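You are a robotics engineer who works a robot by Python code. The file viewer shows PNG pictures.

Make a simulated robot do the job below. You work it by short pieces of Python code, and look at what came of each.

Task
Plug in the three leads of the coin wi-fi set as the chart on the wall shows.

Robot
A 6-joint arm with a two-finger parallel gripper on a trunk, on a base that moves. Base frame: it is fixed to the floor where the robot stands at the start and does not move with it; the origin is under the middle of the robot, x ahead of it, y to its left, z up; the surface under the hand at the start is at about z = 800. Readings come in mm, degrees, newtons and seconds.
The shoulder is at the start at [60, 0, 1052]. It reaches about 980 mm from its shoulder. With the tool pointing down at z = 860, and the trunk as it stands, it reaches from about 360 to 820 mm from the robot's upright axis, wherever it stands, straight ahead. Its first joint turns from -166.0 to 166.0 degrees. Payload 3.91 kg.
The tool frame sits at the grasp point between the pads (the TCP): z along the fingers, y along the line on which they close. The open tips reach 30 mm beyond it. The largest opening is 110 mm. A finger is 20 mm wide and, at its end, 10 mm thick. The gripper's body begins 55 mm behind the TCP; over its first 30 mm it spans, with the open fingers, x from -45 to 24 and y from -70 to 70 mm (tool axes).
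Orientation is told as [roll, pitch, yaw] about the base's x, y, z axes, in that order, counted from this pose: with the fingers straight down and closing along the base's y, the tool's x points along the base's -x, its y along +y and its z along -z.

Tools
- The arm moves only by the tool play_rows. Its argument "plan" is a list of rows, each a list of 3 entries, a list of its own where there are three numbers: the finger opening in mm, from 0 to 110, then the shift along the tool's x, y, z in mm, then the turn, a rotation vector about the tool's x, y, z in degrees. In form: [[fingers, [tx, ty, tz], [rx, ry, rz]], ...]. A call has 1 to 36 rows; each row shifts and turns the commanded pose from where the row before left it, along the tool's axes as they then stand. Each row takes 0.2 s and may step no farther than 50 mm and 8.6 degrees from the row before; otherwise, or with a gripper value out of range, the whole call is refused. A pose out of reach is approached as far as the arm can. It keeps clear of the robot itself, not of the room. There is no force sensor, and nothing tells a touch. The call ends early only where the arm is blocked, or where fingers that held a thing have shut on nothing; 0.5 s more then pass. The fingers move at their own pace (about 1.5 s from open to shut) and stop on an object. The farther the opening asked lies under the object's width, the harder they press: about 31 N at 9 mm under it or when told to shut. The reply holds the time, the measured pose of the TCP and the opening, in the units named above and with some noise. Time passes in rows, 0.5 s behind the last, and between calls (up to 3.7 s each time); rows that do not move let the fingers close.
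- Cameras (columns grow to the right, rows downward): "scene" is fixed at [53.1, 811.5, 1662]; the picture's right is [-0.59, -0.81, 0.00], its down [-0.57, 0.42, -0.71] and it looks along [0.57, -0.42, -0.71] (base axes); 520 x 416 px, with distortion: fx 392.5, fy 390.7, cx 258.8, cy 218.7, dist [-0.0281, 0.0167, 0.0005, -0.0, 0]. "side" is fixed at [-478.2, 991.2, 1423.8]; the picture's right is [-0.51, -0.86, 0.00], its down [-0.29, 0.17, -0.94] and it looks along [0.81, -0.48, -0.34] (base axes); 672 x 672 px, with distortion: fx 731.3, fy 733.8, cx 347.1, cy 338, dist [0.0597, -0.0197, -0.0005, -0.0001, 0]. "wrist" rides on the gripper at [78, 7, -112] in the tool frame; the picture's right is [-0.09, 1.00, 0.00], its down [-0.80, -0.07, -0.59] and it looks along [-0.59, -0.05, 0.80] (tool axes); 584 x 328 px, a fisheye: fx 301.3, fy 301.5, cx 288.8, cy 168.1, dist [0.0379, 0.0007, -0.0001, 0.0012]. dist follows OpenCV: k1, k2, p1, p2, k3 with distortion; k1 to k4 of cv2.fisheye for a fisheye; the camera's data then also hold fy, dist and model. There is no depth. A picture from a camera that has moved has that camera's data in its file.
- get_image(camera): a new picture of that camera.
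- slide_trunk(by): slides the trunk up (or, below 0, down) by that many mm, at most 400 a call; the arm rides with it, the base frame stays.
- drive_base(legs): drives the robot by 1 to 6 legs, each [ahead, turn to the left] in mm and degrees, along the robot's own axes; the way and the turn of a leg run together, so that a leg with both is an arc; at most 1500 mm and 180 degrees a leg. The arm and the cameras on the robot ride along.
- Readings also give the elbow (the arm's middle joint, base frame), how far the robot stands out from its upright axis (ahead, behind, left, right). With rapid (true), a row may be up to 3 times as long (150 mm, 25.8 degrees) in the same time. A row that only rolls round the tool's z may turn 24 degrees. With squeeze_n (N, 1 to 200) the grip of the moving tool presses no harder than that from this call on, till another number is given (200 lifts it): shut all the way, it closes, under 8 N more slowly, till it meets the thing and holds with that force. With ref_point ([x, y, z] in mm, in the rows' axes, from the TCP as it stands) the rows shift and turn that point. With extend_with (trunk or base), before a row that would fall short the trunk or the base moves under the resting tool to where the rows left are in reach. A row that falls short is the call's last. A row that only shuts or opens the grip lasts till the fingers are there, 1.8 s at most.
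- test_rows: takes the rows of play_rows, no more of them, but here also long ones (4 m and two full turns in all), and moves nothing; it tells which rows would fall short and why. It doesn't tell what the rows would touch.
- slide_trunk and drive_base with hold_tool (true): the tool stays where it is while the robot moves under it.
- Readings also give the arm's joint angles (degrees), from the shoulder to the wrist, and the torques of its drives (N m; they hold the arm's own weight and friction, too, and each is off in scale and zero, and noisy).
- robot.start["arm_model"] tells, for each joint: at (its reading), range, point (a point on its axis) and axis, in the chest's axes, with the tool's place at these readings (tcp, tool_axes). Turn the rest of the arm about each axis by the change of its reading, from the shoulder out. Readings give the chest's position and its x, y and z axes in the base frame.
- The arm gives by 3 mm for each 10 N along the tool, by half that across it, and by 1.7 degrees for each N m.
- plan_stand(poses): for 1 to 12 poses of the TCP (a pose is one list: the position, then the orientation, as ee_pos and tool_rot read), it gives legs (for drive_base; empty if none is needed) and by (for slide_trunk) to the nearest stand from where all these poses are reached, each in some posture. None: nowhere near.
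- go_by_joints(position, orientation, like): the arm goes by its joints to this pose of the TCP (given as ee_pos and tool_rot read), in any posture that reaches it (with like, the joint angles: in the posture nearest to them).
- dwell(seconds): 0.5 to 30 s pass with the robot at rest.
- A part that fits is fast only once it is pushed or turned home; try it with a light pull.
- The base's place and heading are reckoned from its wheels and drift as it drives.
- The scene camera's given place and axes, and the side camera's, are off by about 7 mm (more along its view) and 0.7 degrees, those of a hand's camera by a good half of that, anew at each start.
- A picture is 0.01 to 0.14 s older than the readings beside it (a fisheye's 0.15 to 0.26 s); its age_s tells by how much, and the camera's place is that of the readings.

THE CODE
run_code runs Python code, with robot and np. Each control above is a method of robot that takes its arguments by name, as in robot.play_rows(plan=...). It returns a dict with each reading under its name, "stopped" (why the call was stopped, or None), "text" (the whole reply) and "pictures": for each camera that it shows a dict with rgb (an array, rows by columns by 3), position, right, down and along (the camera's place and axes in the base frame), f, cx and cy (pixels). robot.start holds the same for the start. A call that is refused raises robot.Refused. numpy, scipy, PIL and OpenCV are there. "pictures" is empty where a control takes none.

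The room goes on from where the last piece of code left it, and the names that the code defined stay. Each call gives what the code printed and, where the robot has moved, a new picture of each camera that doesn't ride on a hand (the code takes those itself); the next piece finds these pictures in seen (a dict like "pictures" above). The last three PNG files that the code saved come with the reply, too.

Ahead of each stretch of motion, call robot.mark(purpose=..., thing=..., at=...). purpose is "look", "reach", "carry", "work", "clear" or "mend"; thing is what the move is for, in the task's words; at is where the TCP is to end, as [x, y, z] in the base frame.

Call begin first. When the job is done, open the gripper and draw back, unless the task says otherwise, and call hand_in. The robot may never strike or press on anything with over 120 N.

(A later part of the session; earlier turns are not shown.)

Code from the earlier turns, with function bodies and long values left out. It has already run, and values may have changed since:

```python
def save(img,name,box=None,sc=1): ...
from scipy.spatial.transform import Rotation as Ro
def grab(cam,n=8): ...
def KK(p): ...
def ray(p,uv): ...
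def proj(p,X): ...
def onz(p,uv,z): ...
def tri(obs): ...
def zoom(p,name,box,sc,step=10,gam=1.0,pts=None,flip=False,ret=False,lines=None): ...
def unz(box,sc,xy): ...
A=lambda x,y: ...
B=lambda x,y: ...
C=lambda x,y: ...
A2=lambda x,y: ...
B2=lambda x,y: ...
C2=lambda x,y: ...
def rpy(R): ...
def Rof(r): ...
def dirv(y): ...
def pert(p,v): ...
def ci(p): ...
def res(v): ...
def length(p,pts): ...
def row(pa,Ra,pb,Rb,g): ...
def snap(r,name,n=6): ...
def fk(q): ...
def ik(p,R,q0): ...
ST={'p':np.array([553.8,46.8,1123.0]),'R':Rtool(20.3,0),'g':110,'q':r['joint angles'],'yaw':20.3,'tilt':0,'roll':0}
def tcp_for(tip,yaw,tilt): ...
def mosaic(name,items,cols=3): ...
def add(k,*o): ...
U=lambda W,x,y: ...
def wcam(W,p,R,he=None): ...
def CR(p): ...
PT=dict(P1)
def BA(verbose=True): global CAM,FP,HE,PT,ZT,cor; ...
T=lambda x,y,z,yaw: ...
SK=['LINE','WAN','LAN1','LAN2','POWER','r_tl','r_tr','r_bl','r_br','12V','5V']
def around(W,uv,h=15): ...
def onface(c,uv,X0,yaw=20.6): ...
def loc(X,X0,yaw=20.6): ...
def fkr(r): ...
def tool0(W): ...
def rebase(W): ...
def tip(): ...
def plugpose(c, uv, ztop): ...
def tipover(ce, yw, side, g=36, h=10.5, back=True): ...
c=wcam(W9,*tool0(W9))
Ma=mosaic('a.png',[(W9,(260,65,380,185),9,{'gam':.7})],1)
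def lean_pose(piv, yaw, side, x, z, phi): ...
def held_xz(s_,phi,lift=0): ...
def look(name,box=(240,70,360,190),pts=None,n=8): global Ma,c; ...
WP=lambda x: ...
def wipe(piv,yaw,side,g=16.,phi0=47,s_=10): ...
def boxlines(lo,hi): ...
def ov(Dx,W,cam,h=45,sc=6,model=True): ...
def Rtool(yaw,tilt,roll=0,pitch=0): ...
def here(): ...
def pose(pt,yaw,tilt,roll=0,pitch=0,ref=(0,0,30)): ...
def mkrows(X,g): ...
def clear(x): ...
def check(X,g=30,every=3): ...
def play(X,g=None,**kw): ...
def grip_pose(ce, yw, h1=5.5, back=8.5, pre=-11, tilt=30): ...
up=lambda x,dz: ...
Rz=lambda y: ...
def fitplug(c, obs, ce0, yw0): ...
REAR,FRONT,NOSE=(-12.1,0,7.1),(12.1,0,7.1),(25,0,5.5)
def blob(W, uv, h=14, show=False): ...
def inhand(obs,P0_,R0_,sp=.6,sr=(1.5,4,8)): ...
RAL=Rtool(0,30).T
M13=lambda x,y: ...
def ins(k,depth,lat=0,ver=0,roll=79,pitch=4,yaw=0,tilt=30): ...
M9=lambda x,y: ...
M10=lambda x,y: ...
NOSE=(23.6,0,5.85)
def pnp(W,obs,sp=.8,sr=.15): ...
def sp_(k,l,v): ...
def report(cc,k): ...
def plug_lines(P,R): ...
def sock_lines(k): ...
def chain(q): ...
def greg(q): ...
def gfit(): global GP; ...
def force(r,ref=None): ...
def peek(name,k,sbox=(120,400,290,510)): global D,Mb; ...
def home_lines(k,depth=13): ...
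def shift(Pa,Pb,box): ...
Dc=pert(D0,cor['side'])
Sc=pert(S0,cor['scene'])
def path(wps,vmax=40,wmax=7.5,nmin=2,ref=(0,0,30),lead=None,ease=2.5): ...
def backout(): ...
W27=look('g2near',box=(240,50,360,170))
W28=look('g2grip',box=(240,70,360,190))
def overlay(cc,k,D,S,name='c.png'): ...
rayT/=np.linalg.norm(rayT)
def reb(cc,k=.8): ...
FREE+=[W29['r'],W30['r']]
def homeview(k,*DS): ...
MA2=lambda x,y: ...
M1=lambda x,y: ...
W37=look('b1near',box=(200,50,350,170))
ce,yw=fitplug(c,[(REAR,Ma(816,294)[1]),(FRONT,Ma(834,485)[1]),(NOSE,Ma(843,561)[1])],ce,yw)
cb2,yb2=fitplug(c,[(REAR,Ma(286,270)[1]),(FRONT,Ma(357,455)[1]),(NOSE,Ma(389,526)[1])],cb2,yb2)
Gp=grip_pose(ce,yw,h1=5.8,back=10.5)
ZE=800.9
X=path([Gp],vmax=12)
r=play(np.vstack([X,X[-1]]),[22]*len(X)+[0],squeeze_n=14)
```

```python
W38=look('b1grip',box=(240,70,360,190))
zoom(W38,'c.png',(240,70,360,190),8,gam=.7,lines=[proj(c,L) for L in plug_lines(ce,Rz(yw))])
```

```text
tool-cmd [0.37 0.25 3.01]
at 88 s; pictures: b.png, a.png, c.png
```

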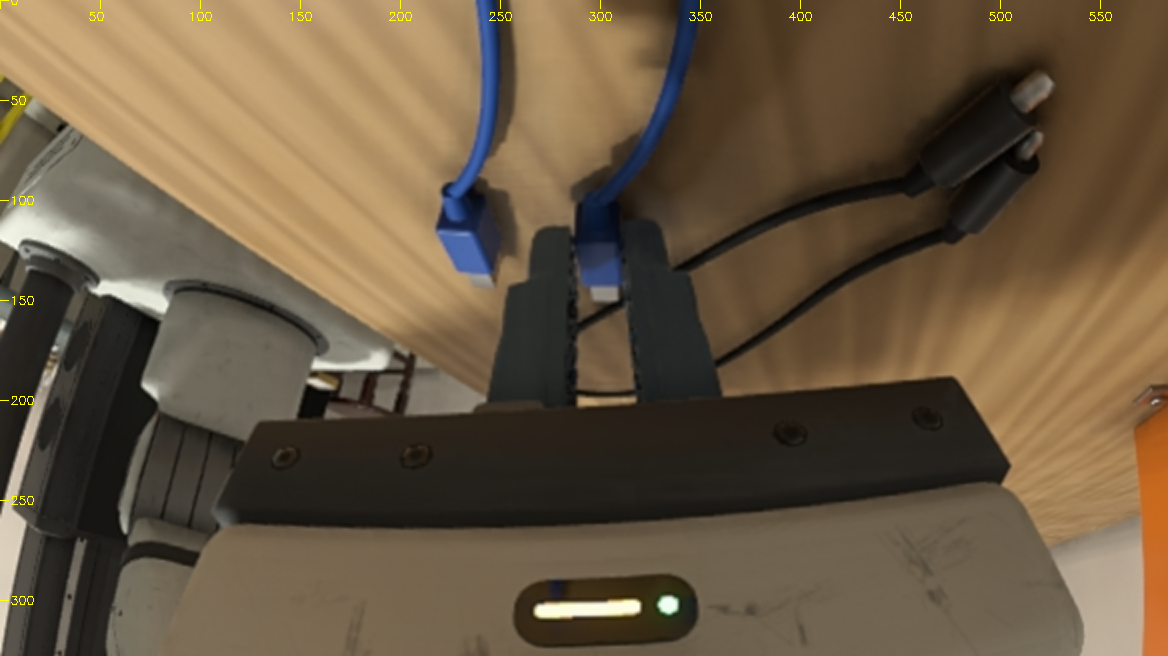

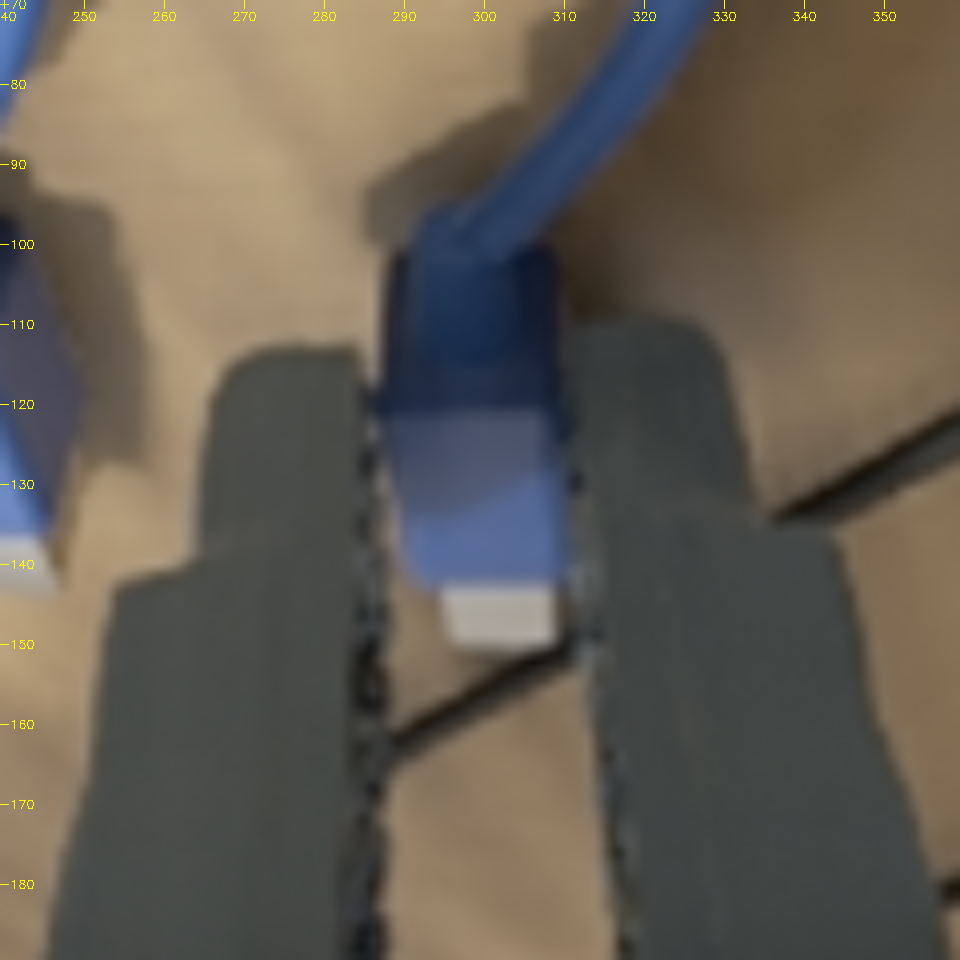

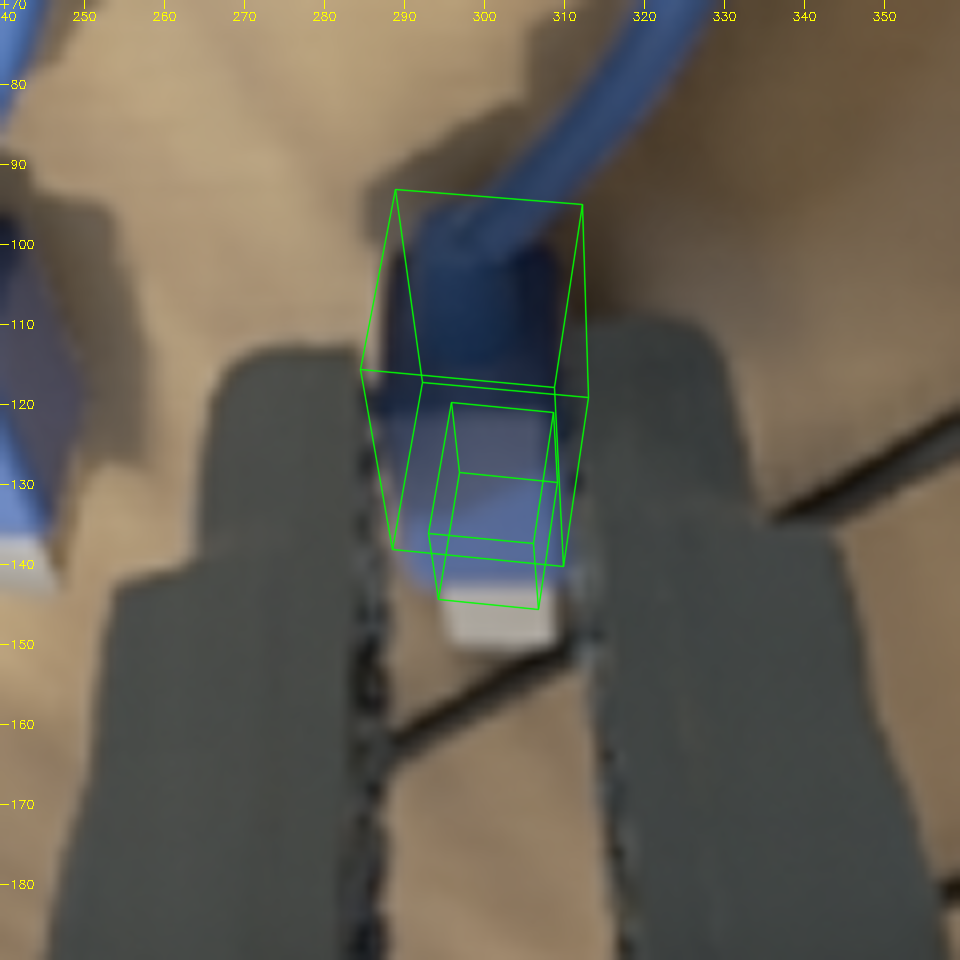

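```python
force(r);force(W37['r']);force(W28['r']);force(W27['r'])
Pp=c['tR'].T@(ce-c['tp']);print(Pp);Pp[1]=0
BOBS=[((-12.1,-6.4,7.1),Ma(379,413)[1]),((-12.1,6.4,7.1),Ma(560,409)[1]),(FRONT,Ma(490,583)[1]),(NOSE,Ma(505,647)[1]),((-12.1,0,-7.1),Ma(475,247)[1])]
PL,PR=inhand(BOBS,Pp,RAL,sp=2.);NP=PL+25.5*PR[:,0];print(PL,NP,'corner in plug',PR.T@(np.array([9.7,0,30])-PL))
D=grab('side',16);S=grab('scene',12)
Ls=plug_lines(c['tp']+c['tR']@PL,c['tR']@PR)+[c['tp']+L@c['tR'].T for L in boxlines((-10,-17,8),(10,-7,30))]+plug_lines(cb2,Rz(yb2))
b1=(380,425,430,470);b2=(295,262,335,302)
mosaic('c.png',[(D,b1,12,{'gam':.7}),(D,b1,12,{'gam':.7,'lines':[proj(Dc,L) for L in Ls]}),(S,b2,14,{'gam':.7}),(S,b2,14,{'gam':.7,'lines':[proj(Sc,L) for L in Ls]})],2)
```

```text
force on hand (in,left,up) [-0.   0.1  3.3] dtq [-0.25  2.2   0.35  0.09 -0.43  0.03] misfit [ 1.5 -2.3  0.9  1.  -0.6 -1. ]
force on hand (in,left,up) [-0.8  0.1 -0.1] dtq [ 0.3  -0.55 -0.18 -0.11 -0.16 -0.01] misfit [-0.8  1.3 -0.5 -0.5  0.4 -0.2]
force on hand (in,left,up) [-0.3  0.1  2.2] dtq [-0.16  1.96  0.05  0.12 -0.25  0.04] misfit [ 1.  -2.7  1.4  0.7 -0.8 -1.2]
force on hand (in,left,up) [-0.4 -1.1 -0.1] dtq [-0.82  0.39 -0.2   0.1  -0.11 -0.03] misfit [ 1.3 -1.4 -0.2  0.9 -0.5  0.5]
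[ 1.732  0.929 37.618]
in hand [-4.35  0.79  2.24  4.73 -1.96  1.13] [-0.5 -0.   0.4  0.1  0.4  0.5 -0.3 -0.4 -0.  -0.2]
[-2.617  0.794 39.862] [-25.131   1.262  51.829] corner in plug [-15.517  -0.265   2.96 ]
at 88 s; pictures: c.png
```

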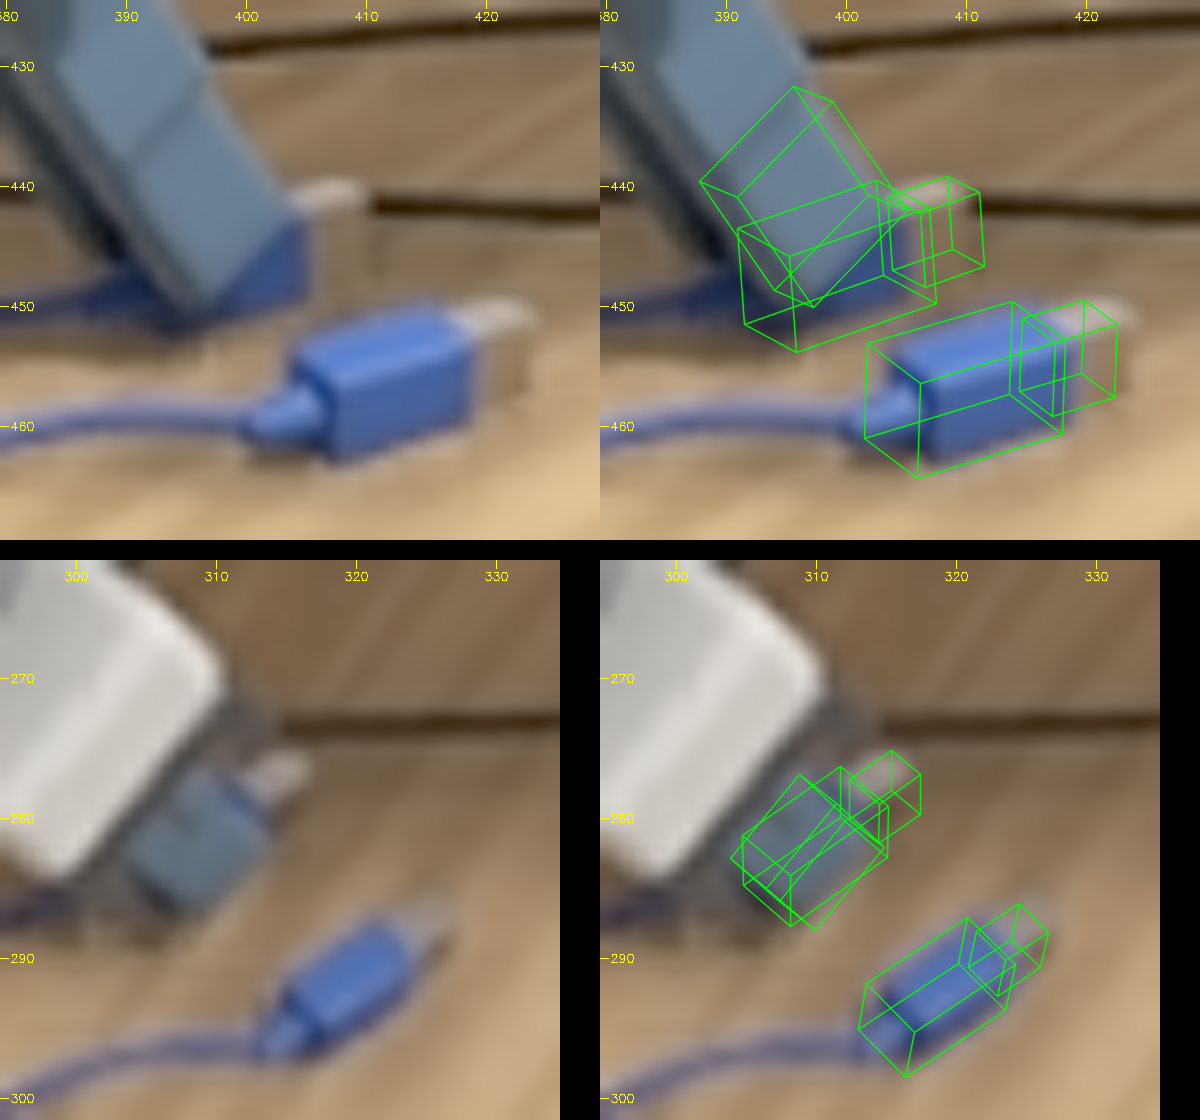

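```python
PL=PL-2.5*rayT;PR=RAL@Ro.from_rotvec(np.radians([4.3,-.5,.7])).as_matrix();NP=PL+25.5*PR[:,0];print(PL,NP)
ST['p']=ST['p']+np.array([0,0,.7])
robot.mark(purpose='carry',thing='blue lead, first plug, to ROUTER LAN 2',at=[float(v) for v in ins('LAN2',0)[:3].round()])
X=path([pose([464,352,850],-87,30,-9),pose([470,440,925],-40,24,2),ins('LAN2',-135,0,80,22,2,yaw=-12,tilt=16),ins('LAN2',-100,0,55,52,5,tilt=20),ins('LAN2',-65,0,27,78,9),ins('LAN2',-27,0,9,85,12.5)],vmax=36,ease=3.5);check(X,0,3)
r=play(X,0)
```

```text
[-1.427  0.828 37.664] [-23.625   1.131  50.21 ]
0 [467.4 359.9 844.9 -89.5  30.  -10.7   0. ] [-26.  32.   0.  97. -14.  80. 139.] 0.0 clear 69.0 152 136
3 [464.6 391.7 911.3 -74.7  28.7  -5.8   0. ] [-32.  26.   0.  94. -20.  82. 132.] 0.0 clear 141.6 223 157
6 [460.7 428.6 943.3 -52.7  25.8  -1.2   0. ] [-36.  22.   0.  95. -25.  75. 118.] 0.0 clear 180.4 261 163
9 [460.6 458.8 954.5 -31.3  22.6   4.5   0.1] [-37.  18.   0.  99. -26.  61. 102.] 0.0 clear 190.9 276 166
12 [465.6 485.3 958.1 -10.8  18.8  11.1   0.7] [-35.  15.   0. 101. -17.  47.  77.] 0.0 clear 190.8 282 164
15 [477.8 502.3 958.8   8.1  16.   21.4   1.9] [-28.  15.   0. 102.  10.  38.  37.] 0.0 clear 182.5 277 148
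18 [506.3 495.8 936.   18.9  18.2  41.9   3.9] [-18.  18.   0. 108.  58.  37. -16.] 0.0 clear 135.1 218 122
21 [529.7 495.2 903.2  20.6  24.5  63.8   6.4] [-12.  25.   0. 114.  98.  47. -49.] 0.0 clear 76.8 128 106
24 [563.6 510.5 867.6  20.6  30.   82.5  10.8] [-11.  36.   0. 113. 119.  60. -57.] 0.0 clear 23.1 43 77
26 [581.6 516.9 859.6  20.6  30.   85.   12.5] [-10.  39.   0. 109. 119.  61. -54.] 0.0 clear 12.7 30 58
every row is in reach
t 94.0 stopped None rows 27 open 12.4 cmd [581.65 516.87 859.6   20.6   30.    85.    12.5 ] 
 meas-cmd [ 1.55  0.83 -0.9 ] [-0.11 -0.01 -0.16] fk-cmd [ 0.54  0.06 -1.53] 
 q [-10.2, 39.2, 0.0, 109.1, 119.1, 61.3, -53.7] tq [0.67, -22.05, -0.47, -4.85, 0.49, 0.97, 0.0] chest z 904.5
at 94 s; pictures: scene, side
```

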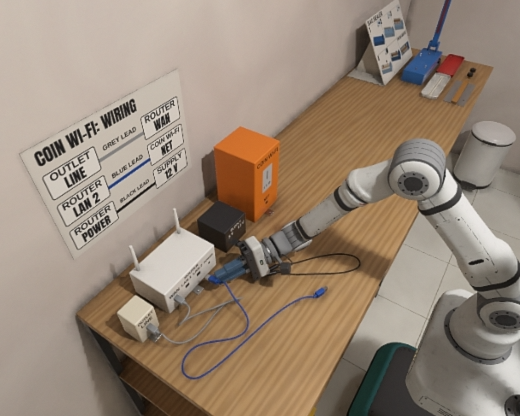

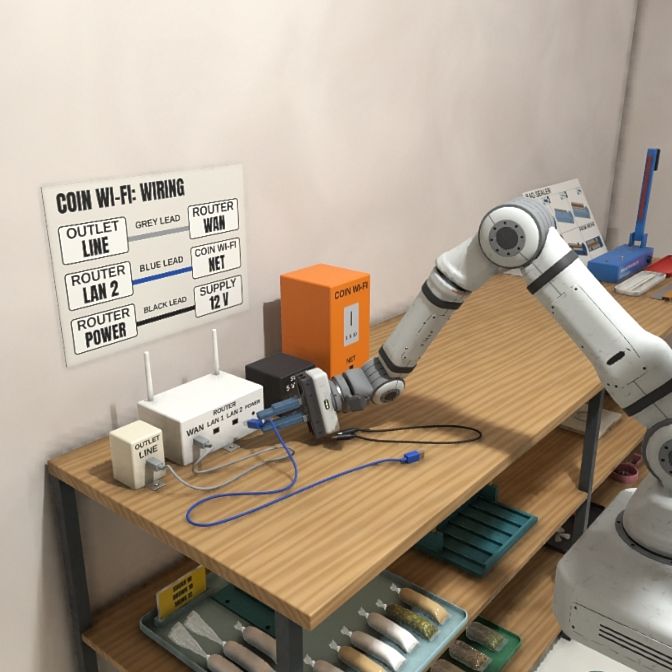

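```python
W39=look('preLAN2',pts=SK+['ot_r','ot_l','o_bl','rt_l','rt_r'])
Mb=mosaic('a.png',[(W39,(215,95,275,185),10,{'gam':.7}),(W39,(270,90,330,180),10,{'gam':.7})],2)
D=grab('side',12);S=grab('scene',12);report(c,'LAN2');force(r);overlay(c,'LAN2',D,S)
```

```text
tool-cmd [ 0.85  0.18 -1.74]
nose [-26.05  -0.29   7.18] cmd [-27.   0.   9.] ang [89.1 11.8 -0.7] low 11.1
force on hand (in,left,up) [-0.1 -0.5  0.5] dtq [-0.25  0.54  0.13 -0.04 -0.03  0.06] misfit [-0.1 -0.7 -0.1 -0.3 -0.5 -0.9]
at 94 s; pictures: b.png, a.png, c.png
```

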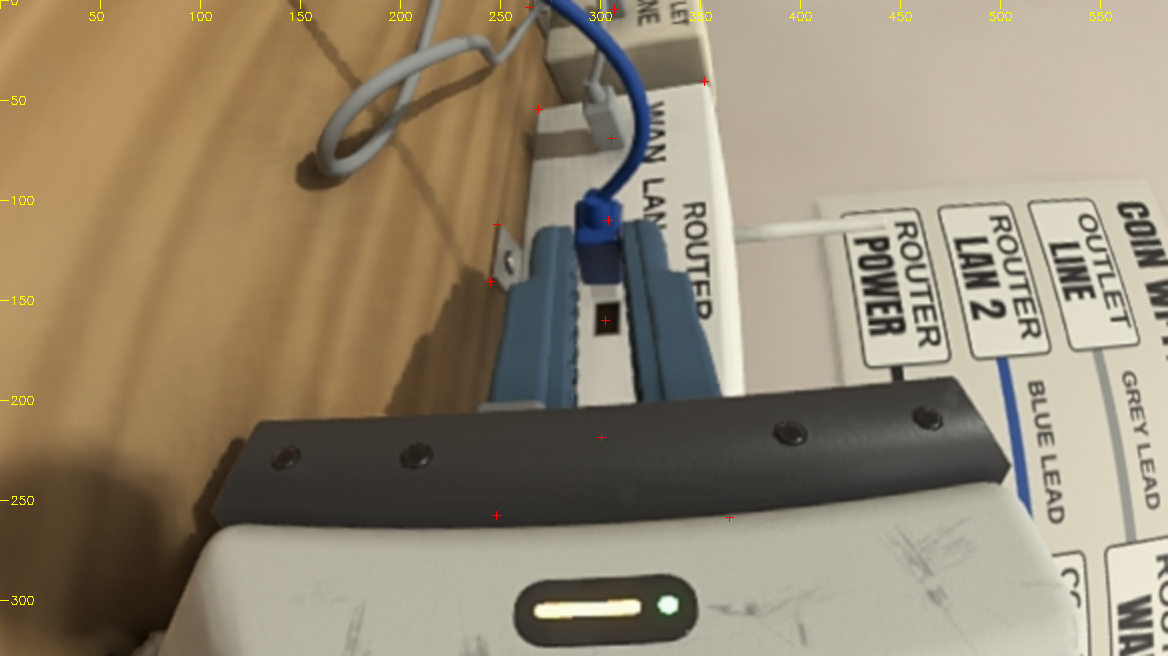

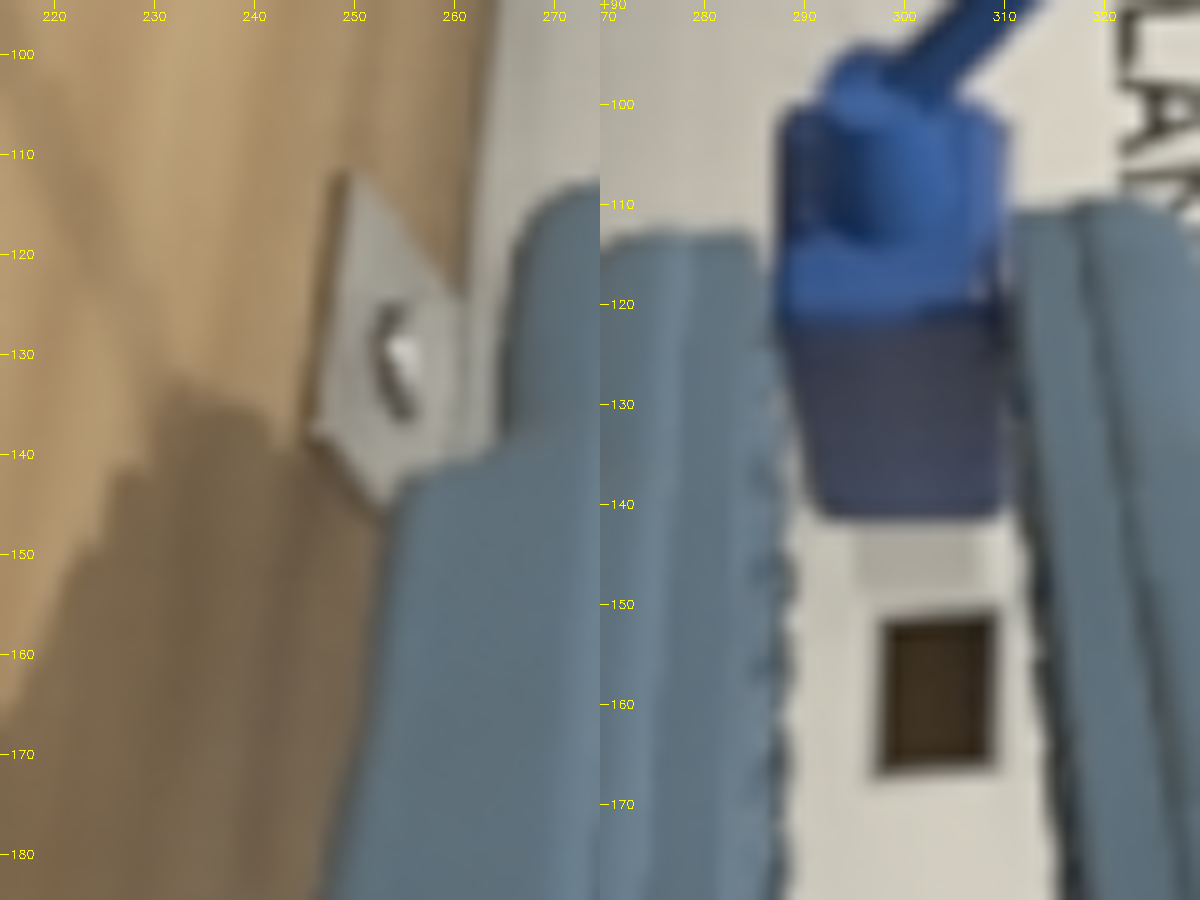

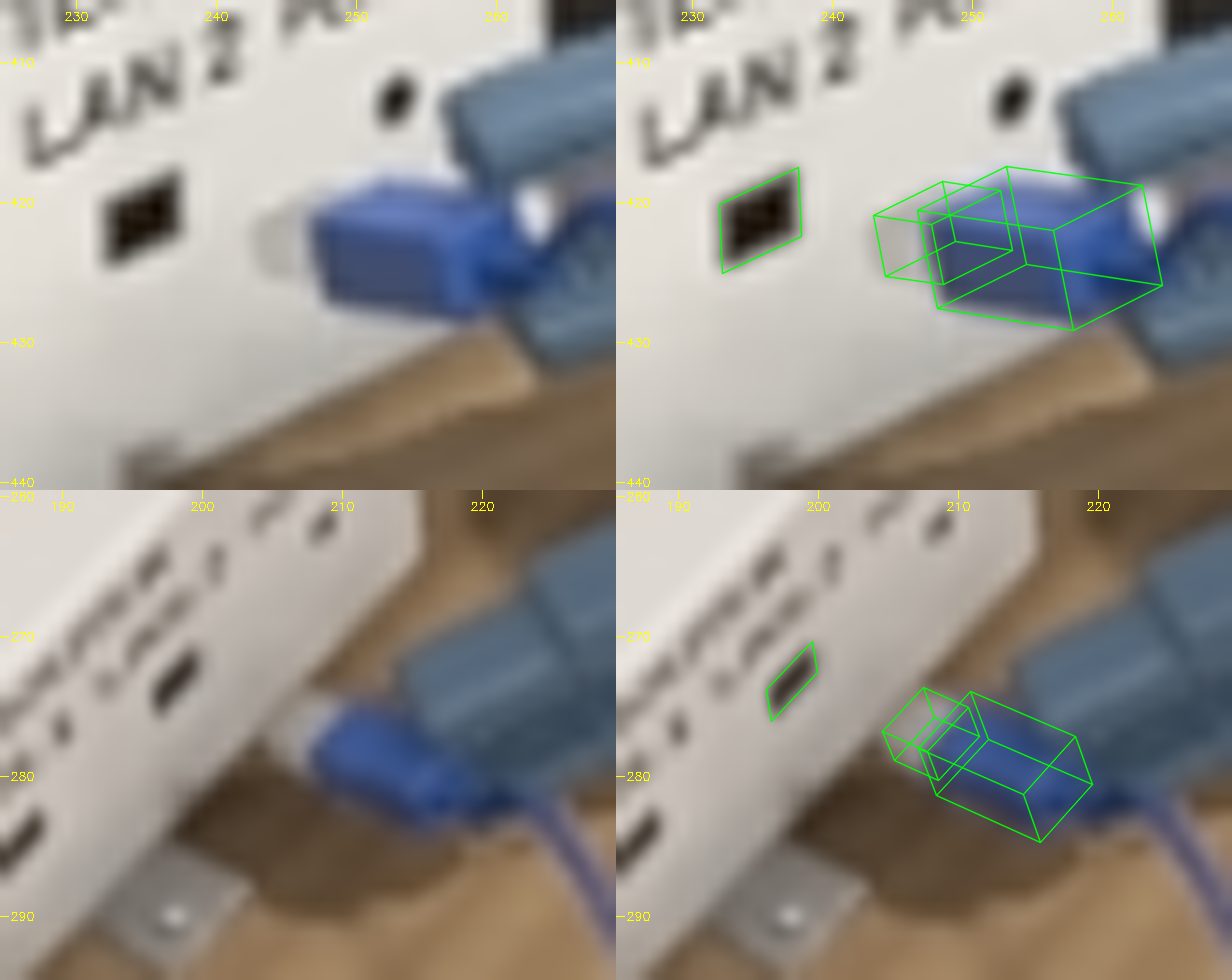

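```python
import inspect
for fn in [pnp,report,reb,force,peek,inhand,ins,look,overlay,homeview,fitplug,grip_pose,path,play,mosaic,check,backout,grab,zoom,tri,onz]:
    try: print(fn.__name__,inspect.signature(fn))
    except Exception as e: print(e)
print(type(W39), Mb(937,695)[1])
cc=pnp(W39,[(PT['LAN2'],Mb(937,695)[1],.15)])
report(cc,'LAN2')
print(PL,PR,NP)
```

```text
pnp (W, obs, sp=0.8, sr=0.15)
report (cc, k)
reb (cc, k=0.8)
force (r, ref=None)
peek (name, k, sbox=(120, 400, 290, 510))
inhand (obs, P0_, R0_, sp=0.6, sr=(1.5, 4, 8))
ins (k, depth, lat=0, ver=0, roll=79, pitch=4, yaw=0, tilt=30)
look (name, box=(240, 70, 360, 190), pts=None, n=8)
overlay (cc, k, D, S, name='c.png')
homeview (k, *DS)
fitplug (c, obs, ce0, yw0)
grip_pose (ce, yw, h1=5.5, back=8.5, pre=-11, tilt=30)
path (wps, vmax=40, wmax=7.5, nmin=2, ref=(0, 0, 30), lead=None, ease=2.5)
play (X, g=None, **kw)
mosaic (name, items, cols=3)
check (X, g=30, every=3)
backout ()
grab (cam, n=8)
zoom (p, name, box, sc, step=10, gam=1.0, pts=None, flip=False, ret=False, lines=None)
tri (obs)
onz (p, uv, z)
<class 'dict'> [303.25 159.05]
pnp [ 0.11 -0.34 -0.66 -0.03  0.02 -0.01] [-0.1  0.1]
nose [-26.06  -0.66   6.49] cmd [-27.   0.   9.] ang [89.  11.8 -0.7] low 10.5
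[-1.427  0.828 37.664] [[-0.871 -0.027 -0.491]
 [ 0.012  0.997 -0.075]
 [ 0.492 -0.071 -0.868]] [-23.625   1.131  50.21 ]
at 94 s; pictures: none, as the robot has not moved
```

```python
import dis
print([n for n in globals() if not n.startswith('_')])
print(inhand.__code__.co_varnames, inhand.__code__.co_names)
print(REAR,FRONT,NOSE)
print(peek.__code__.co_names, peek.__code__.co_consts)
W40=peek('W40','LAN2',(170,390,340,500))
```

```text
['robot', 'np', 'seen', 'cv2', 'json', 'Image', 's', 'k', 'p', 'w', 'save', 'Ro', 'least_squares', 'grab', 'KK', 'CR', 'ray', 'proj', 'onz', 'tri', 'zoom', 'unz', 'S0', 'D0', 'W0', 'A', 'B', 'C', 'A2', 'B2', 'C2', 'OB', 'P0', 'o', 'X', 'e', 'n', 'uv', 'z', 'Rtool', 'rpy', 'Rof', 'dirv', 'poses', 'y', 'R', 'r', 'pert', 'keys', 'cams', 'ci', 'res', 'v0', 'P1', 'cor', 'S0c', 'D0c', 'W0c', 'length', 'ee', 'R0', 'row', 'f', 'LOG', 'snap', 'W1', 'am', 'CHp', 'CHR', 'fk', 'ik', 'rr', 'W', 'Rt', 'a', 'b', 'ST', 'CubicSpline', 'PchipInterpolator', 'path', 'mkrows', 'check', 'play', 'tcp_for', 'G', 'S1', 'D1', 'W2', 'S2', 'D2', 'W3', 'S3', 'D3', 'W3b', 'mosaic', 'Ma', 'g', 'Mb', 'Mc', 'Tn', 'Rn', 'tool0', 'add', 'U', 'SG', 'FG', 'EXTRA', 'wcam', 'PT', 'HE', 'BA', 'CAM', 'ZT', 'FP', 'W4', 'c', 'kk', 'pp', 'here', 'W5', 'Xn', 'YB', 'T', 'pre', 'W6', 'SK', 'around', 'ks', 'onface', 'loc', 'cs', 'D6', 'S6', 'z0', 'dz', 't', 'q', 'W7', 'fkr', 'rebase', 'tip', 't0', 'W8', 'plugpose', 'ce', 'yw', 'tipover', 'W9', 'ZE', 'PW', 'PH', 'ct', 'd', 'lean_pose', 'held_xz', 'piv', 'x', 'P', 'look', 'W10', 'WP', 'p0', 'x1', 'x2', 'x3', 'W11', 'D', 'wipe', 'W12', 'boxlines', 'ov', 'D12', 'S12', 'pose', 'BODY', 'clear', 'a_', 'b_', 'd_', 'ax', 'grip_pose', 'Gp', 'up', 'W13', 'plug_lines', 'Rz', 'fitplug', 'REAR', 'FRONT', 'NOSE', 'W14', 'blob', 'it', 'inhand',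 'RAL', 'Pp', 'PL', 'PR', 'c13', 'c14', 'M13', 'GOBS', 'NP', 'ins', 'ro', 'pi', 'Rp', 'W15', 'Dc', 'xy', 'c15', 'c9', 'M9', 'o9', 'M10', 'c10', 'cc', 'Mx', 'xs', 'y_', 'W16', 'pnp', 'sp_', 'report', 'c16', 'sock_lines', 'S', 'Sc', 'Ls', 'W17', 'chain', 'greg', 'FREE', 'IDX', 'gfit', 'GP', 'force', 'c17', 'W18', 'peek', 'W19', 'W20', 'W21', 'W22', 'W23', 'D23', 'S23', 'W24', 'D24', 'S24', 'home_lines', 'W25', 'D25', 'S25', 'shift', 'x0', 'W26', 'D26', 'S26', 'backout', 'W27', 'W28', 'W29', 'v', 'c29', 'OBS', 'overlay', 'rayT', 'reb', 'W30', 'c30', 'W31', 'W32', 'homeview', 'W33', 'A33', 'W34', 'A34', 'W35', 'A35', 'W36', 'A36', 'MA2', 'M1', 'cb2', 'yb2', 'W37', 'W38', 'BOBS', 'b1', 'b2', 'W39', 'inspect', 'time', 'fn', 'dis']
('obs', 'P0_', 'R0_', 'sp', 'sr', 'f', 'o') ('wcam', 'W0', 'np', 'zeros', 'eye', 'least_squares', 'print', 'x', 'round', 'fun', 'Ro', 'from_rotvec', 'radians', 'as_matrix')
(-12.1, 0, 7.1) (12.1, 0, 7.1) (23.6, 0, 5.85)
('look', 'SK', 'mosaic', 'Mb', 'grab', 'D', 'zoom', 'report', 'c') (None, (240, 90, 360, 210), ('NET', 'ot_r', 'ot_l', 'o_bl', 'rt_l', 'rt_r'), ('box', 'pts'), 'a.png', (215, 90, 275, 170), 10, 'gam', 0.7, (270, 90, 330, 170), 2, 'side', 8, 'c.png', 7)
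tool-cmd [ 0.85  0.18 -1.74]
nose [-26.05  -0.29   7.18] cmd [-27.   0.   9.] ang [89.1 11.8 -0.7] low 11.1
at 94 s; pictures: b.png, a.png, c.png
```

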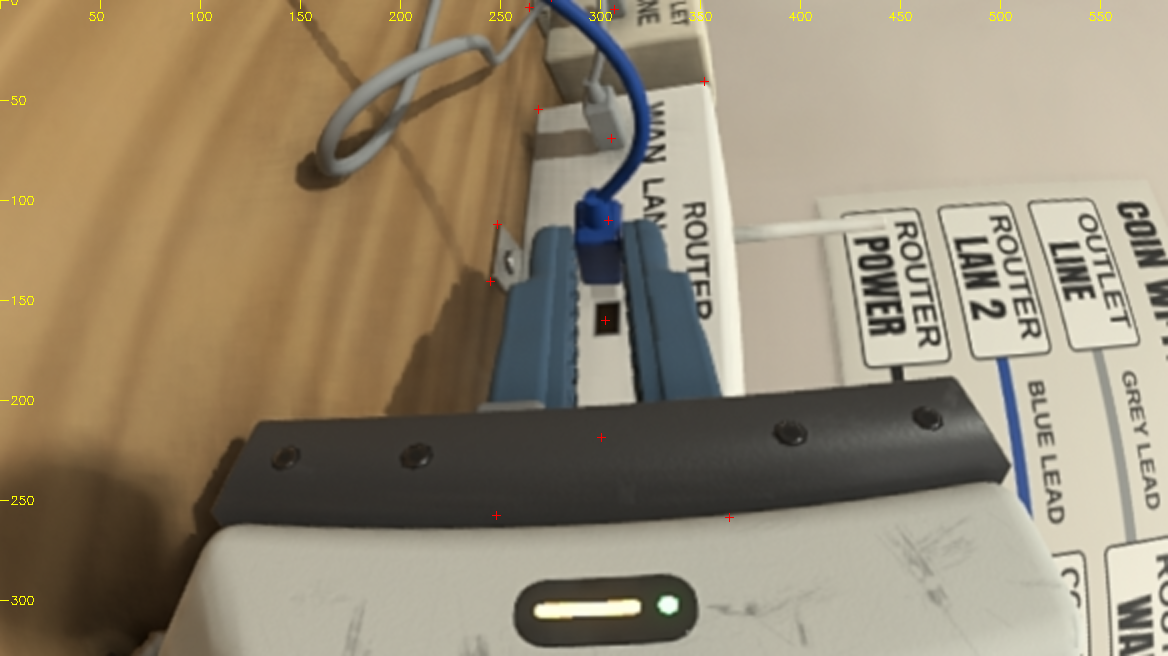

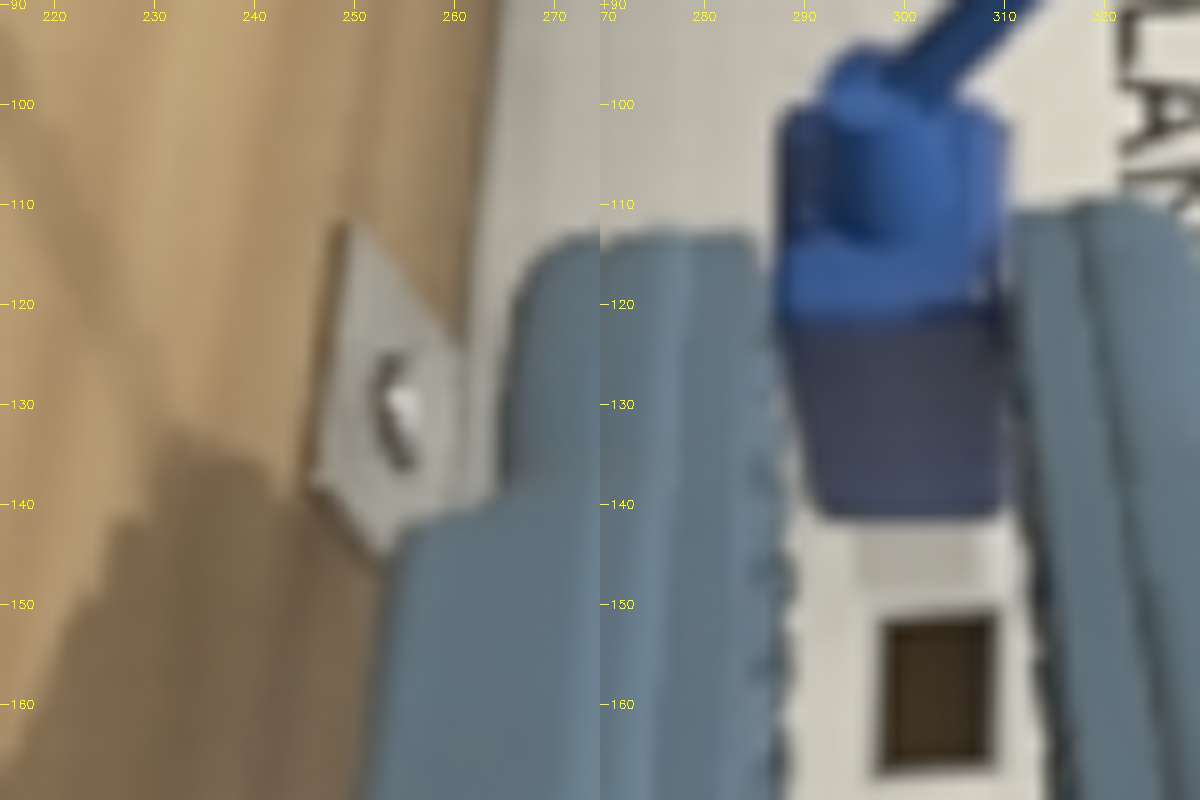

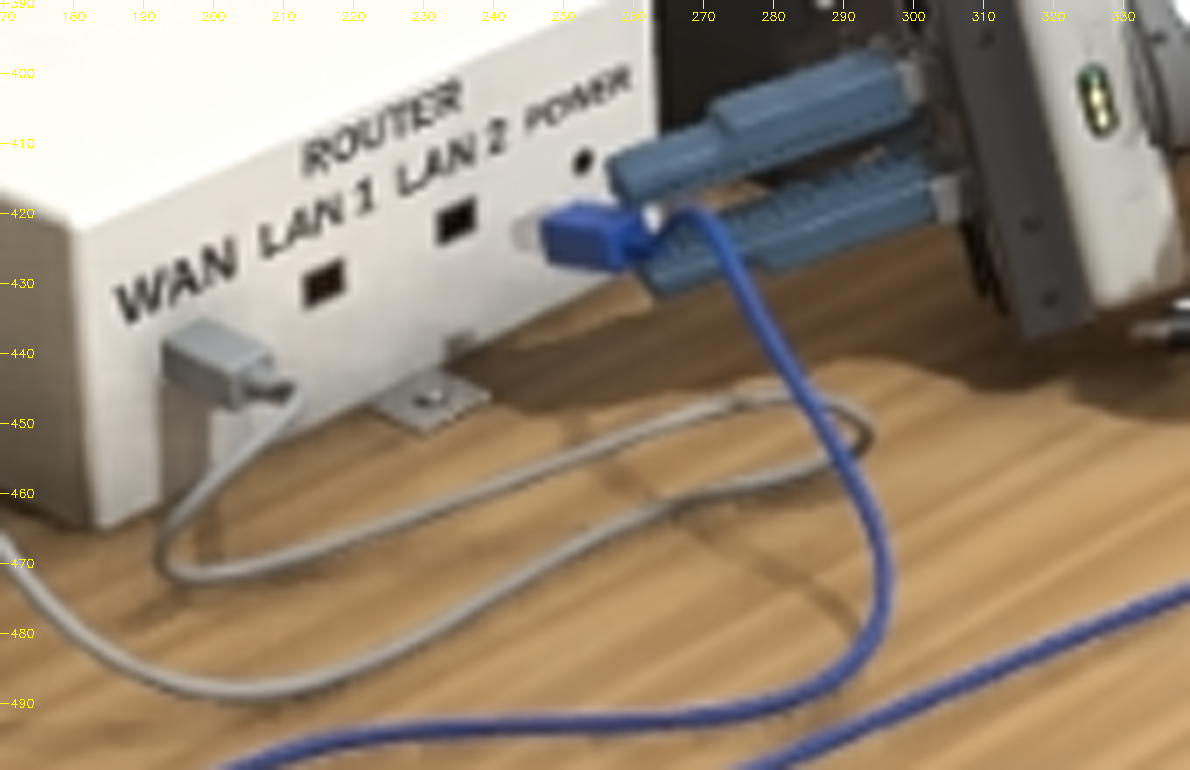

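```python
OBS2=[((-12.1,0,-7.1),Mb(892,100)[1]),((-12.1,-6.5,0),Mb(776,215)[1]),((-12.1,6.5,0),Mb(1010,208)[1]),((12.1,-4,7.1),Mb(845,521)[1]),((12.1,4,7.1),Mb(975,519)[1]),((23.6,0,5.85),Mb(918,591)[1])]
for sp in (.15,.3,.6):
    a_,b_=inhand(OBS2,PL,PR,sp=sp)
    print(sp,a_,a_+25.5*b_[:,0])
```

```text
in hand [ 0.28 -0.18  0.17 -1.12  1.7  -1.29] [ 0.   0.3 -0.2 -0.2  0.2 -0.1 -0.   0.5  0.2  0.5 -0.  -0.3]
0.15 [-1.149  0.644 37.834] [-22.948   0.424  51.063]
in hand [ 0.3  -0.19  0.24 -1.14  1.68 -1.29] [ 0.   0.2 -0.2 -0.3  0.2 -0.2 -0.   0.4  0.1  0.4 -0.1 -0.4]
0.3 [-1.127  0.643 37.903] [-22.929   0.421  51.126]
in hand [ 0.23 -0.19  0.4  -1.14  1.63 -1.29] [ 0.   0.2 -0.2 -0.3  0.2 -0.2 -0.   0.4  0.1  0.3 -0.1 -0.4]
0.6 [-1.198  0.64  38.068] [-23.012   0.417  51.272]
at 94 s; pictures: none, as the robot has not moved
```

```python
PL,PR=inhand(OBS2,PL,PR,sp=.15); NP=PL+25.5*PR[:,0]
report(cc,'LAN2')
reb(cc,.7)
k='LAN2'
X=path([ins(k,-14,0,4.5,85,12),ins(k,-6,0,.8,84,10.8)],vmax=8,ref=NP)
check(X,12)
robot.mark(purpose='carry',thing='blue lead plug to ROUTER LAN 2',at=[float(v) for v in X[-1][:3]])
```

```text
in hand [ 0.28 -0.18  0.17 -1.12  1.7  -1.29] [ 0.   0.3 -0.2 -0.2  0.2 -0.1 -0.   0.5  0.2  0.5 -0.  -0.3]
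nose [-26.39   0.35   5.74] cmd [-27.33   1.01   8.26] ang [88.3 13.1  1. ] low 10.5
0 [583.6 517.  857.8  20.6  30.   85.   12.5] [-10.  39.   0. 109. 119.  62. -54.] 0.0 clear 10.9 28 56
3 [597.9 521.9 853.9  20.6  30.   84.7  11.6] [-10.  41.   0. 106. 118.  61. -53.] 0.0 clear 7.1 24 41
5 [601.7 523.4 851.4  20.6  30.   84.   10.8] [-10.  42.   0. 105. 118.  61. -54.] 0.0 clear 5.1 22 37
every row is in reach
at 94 s; pictures: scene, side
```

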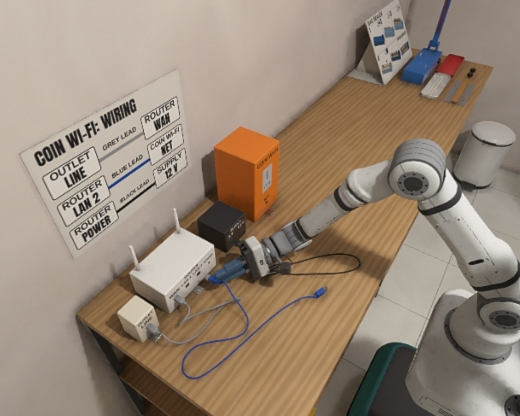

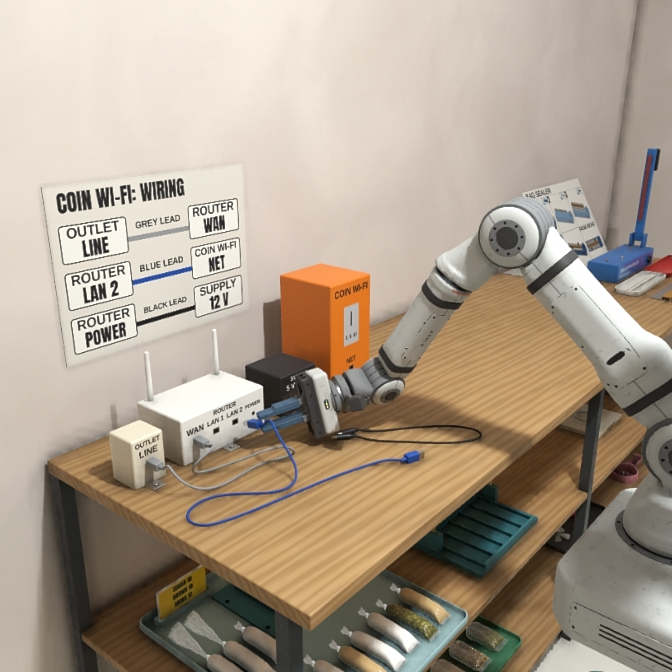

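```python
r=play(X,0)
W41=peek('W41','LAN2',(170,390,340,500))
print(force(r))
```

```text
t 95.5 stopped None rows 6 open 12.4 cmd [601.73 523.39 851.4   20.6   30.    84.    10.8 ] 
 meas-cmd [-1.33  0.41 -0.4 ] [-0.22  0.57 -0.14] fk-cmd [-1.76  0.74  0.66] 
 q [-9.9, 41.5, 0.0, 105.3, 118.0, 60.6, -53.5] tq [1.11, -23.19, -0.34, -5.0, 0.59, 0.91, -0.03] chest z 904.5
tool-cmd [-1.16  0.27 -0.27]
nose [-7.    0.52  0.05] cmd [-6.  -0.   0.8] ang [87.4 12.   1. ] low 5.0
force on hand (in,left,up) [-0.1  0.2  0.2] dtq [ 0.19  0.17  0.09  0.03 -0.07  0.03] misfit [ 0.  -0.1 -0.1 -0.2 -0.1 -0.4]
None
at 96 s; pictures: scene, side, b.png, a.png, c.png
```

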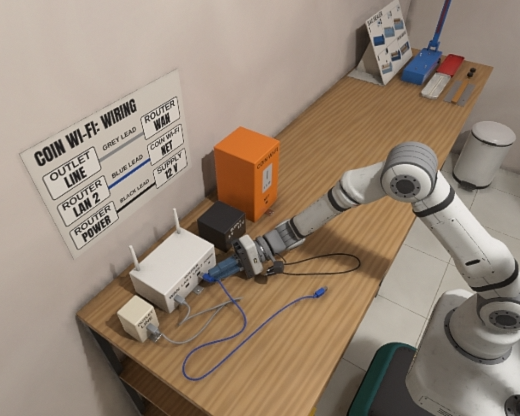

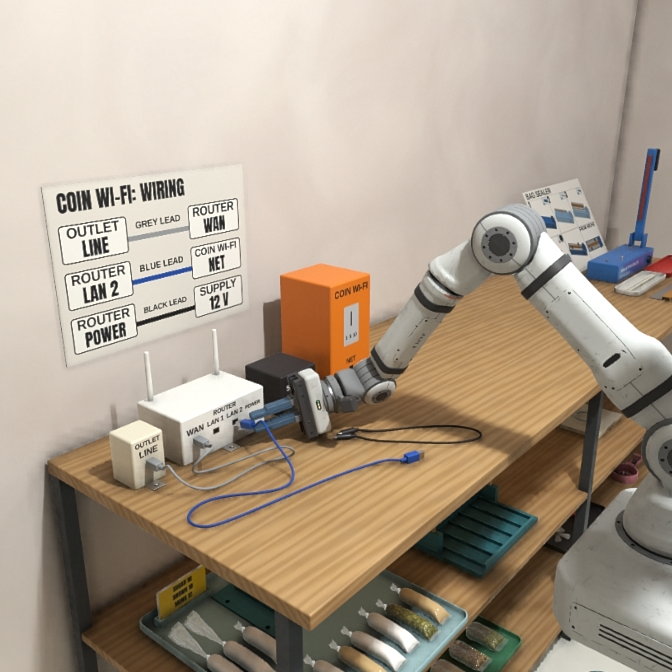

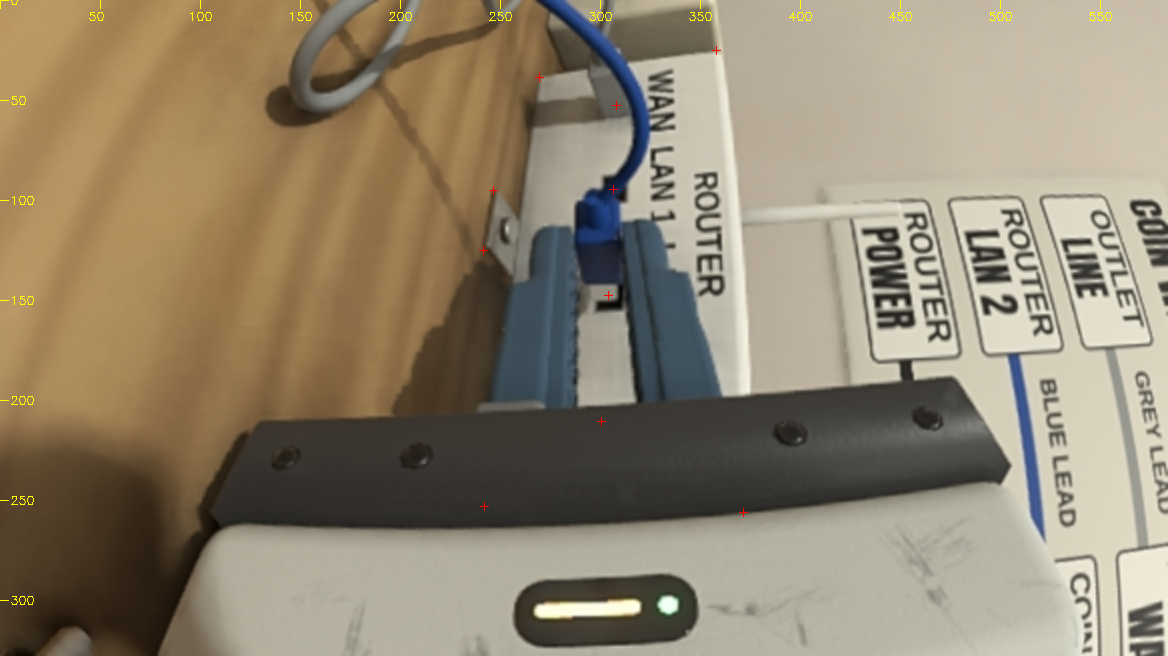

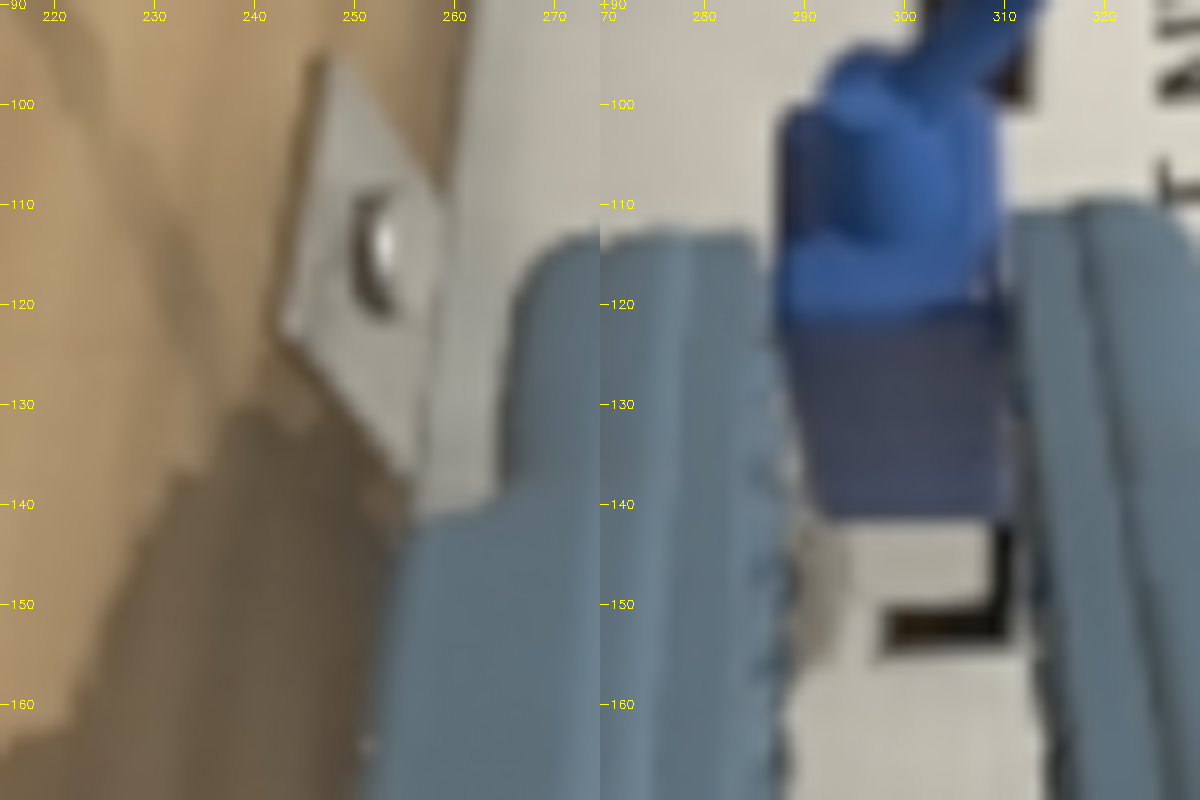

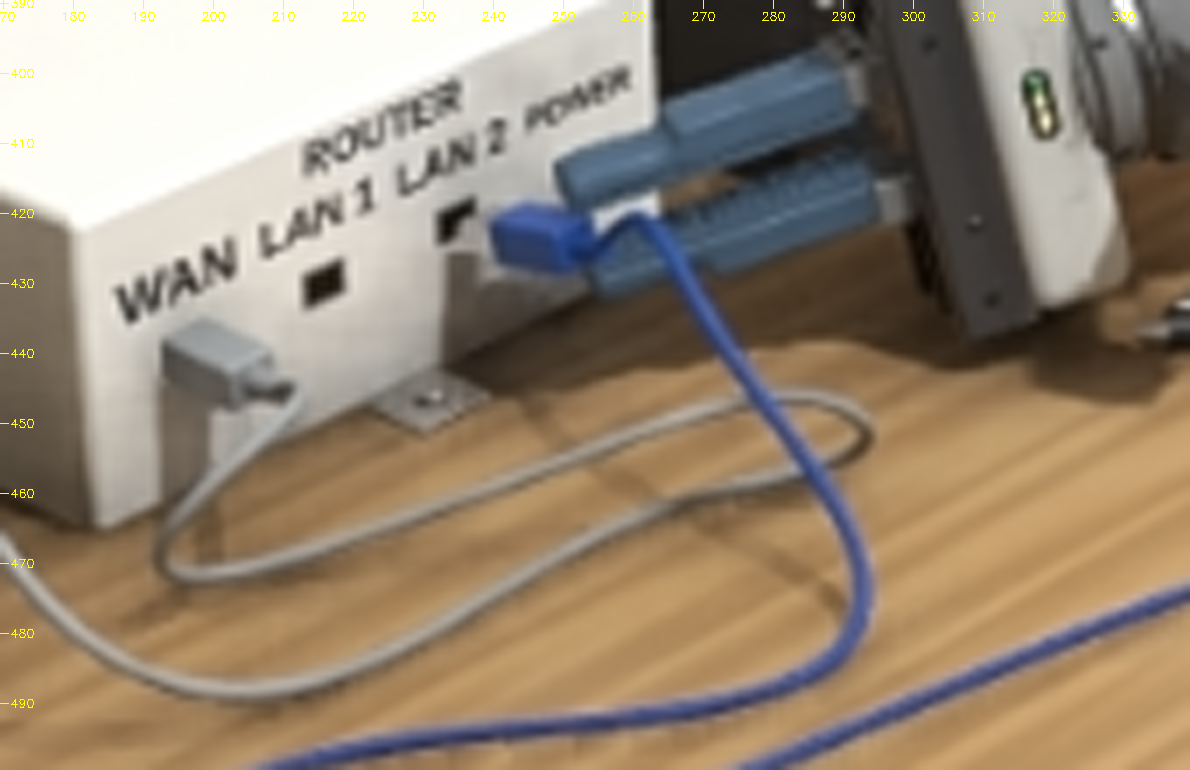

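```python
cc=pnp(W41,[(sp_(k,-6.7,0),Mb(945,652)[1],.15)])
report(cc,k)
S=grab('scene',8)
overlay(cc,k,D,S)
```

```text
pnp [ 0.47 -0.6  -0.47 -0.02  0.01 -0.03] [-0.1  0.1]
nose [-6.76 -0.23 -0.44] cmd [-6.  -0.   0.8] ang [87.4 12.1  1. ] low 4.6
at 96 s; pictures: c.png
```

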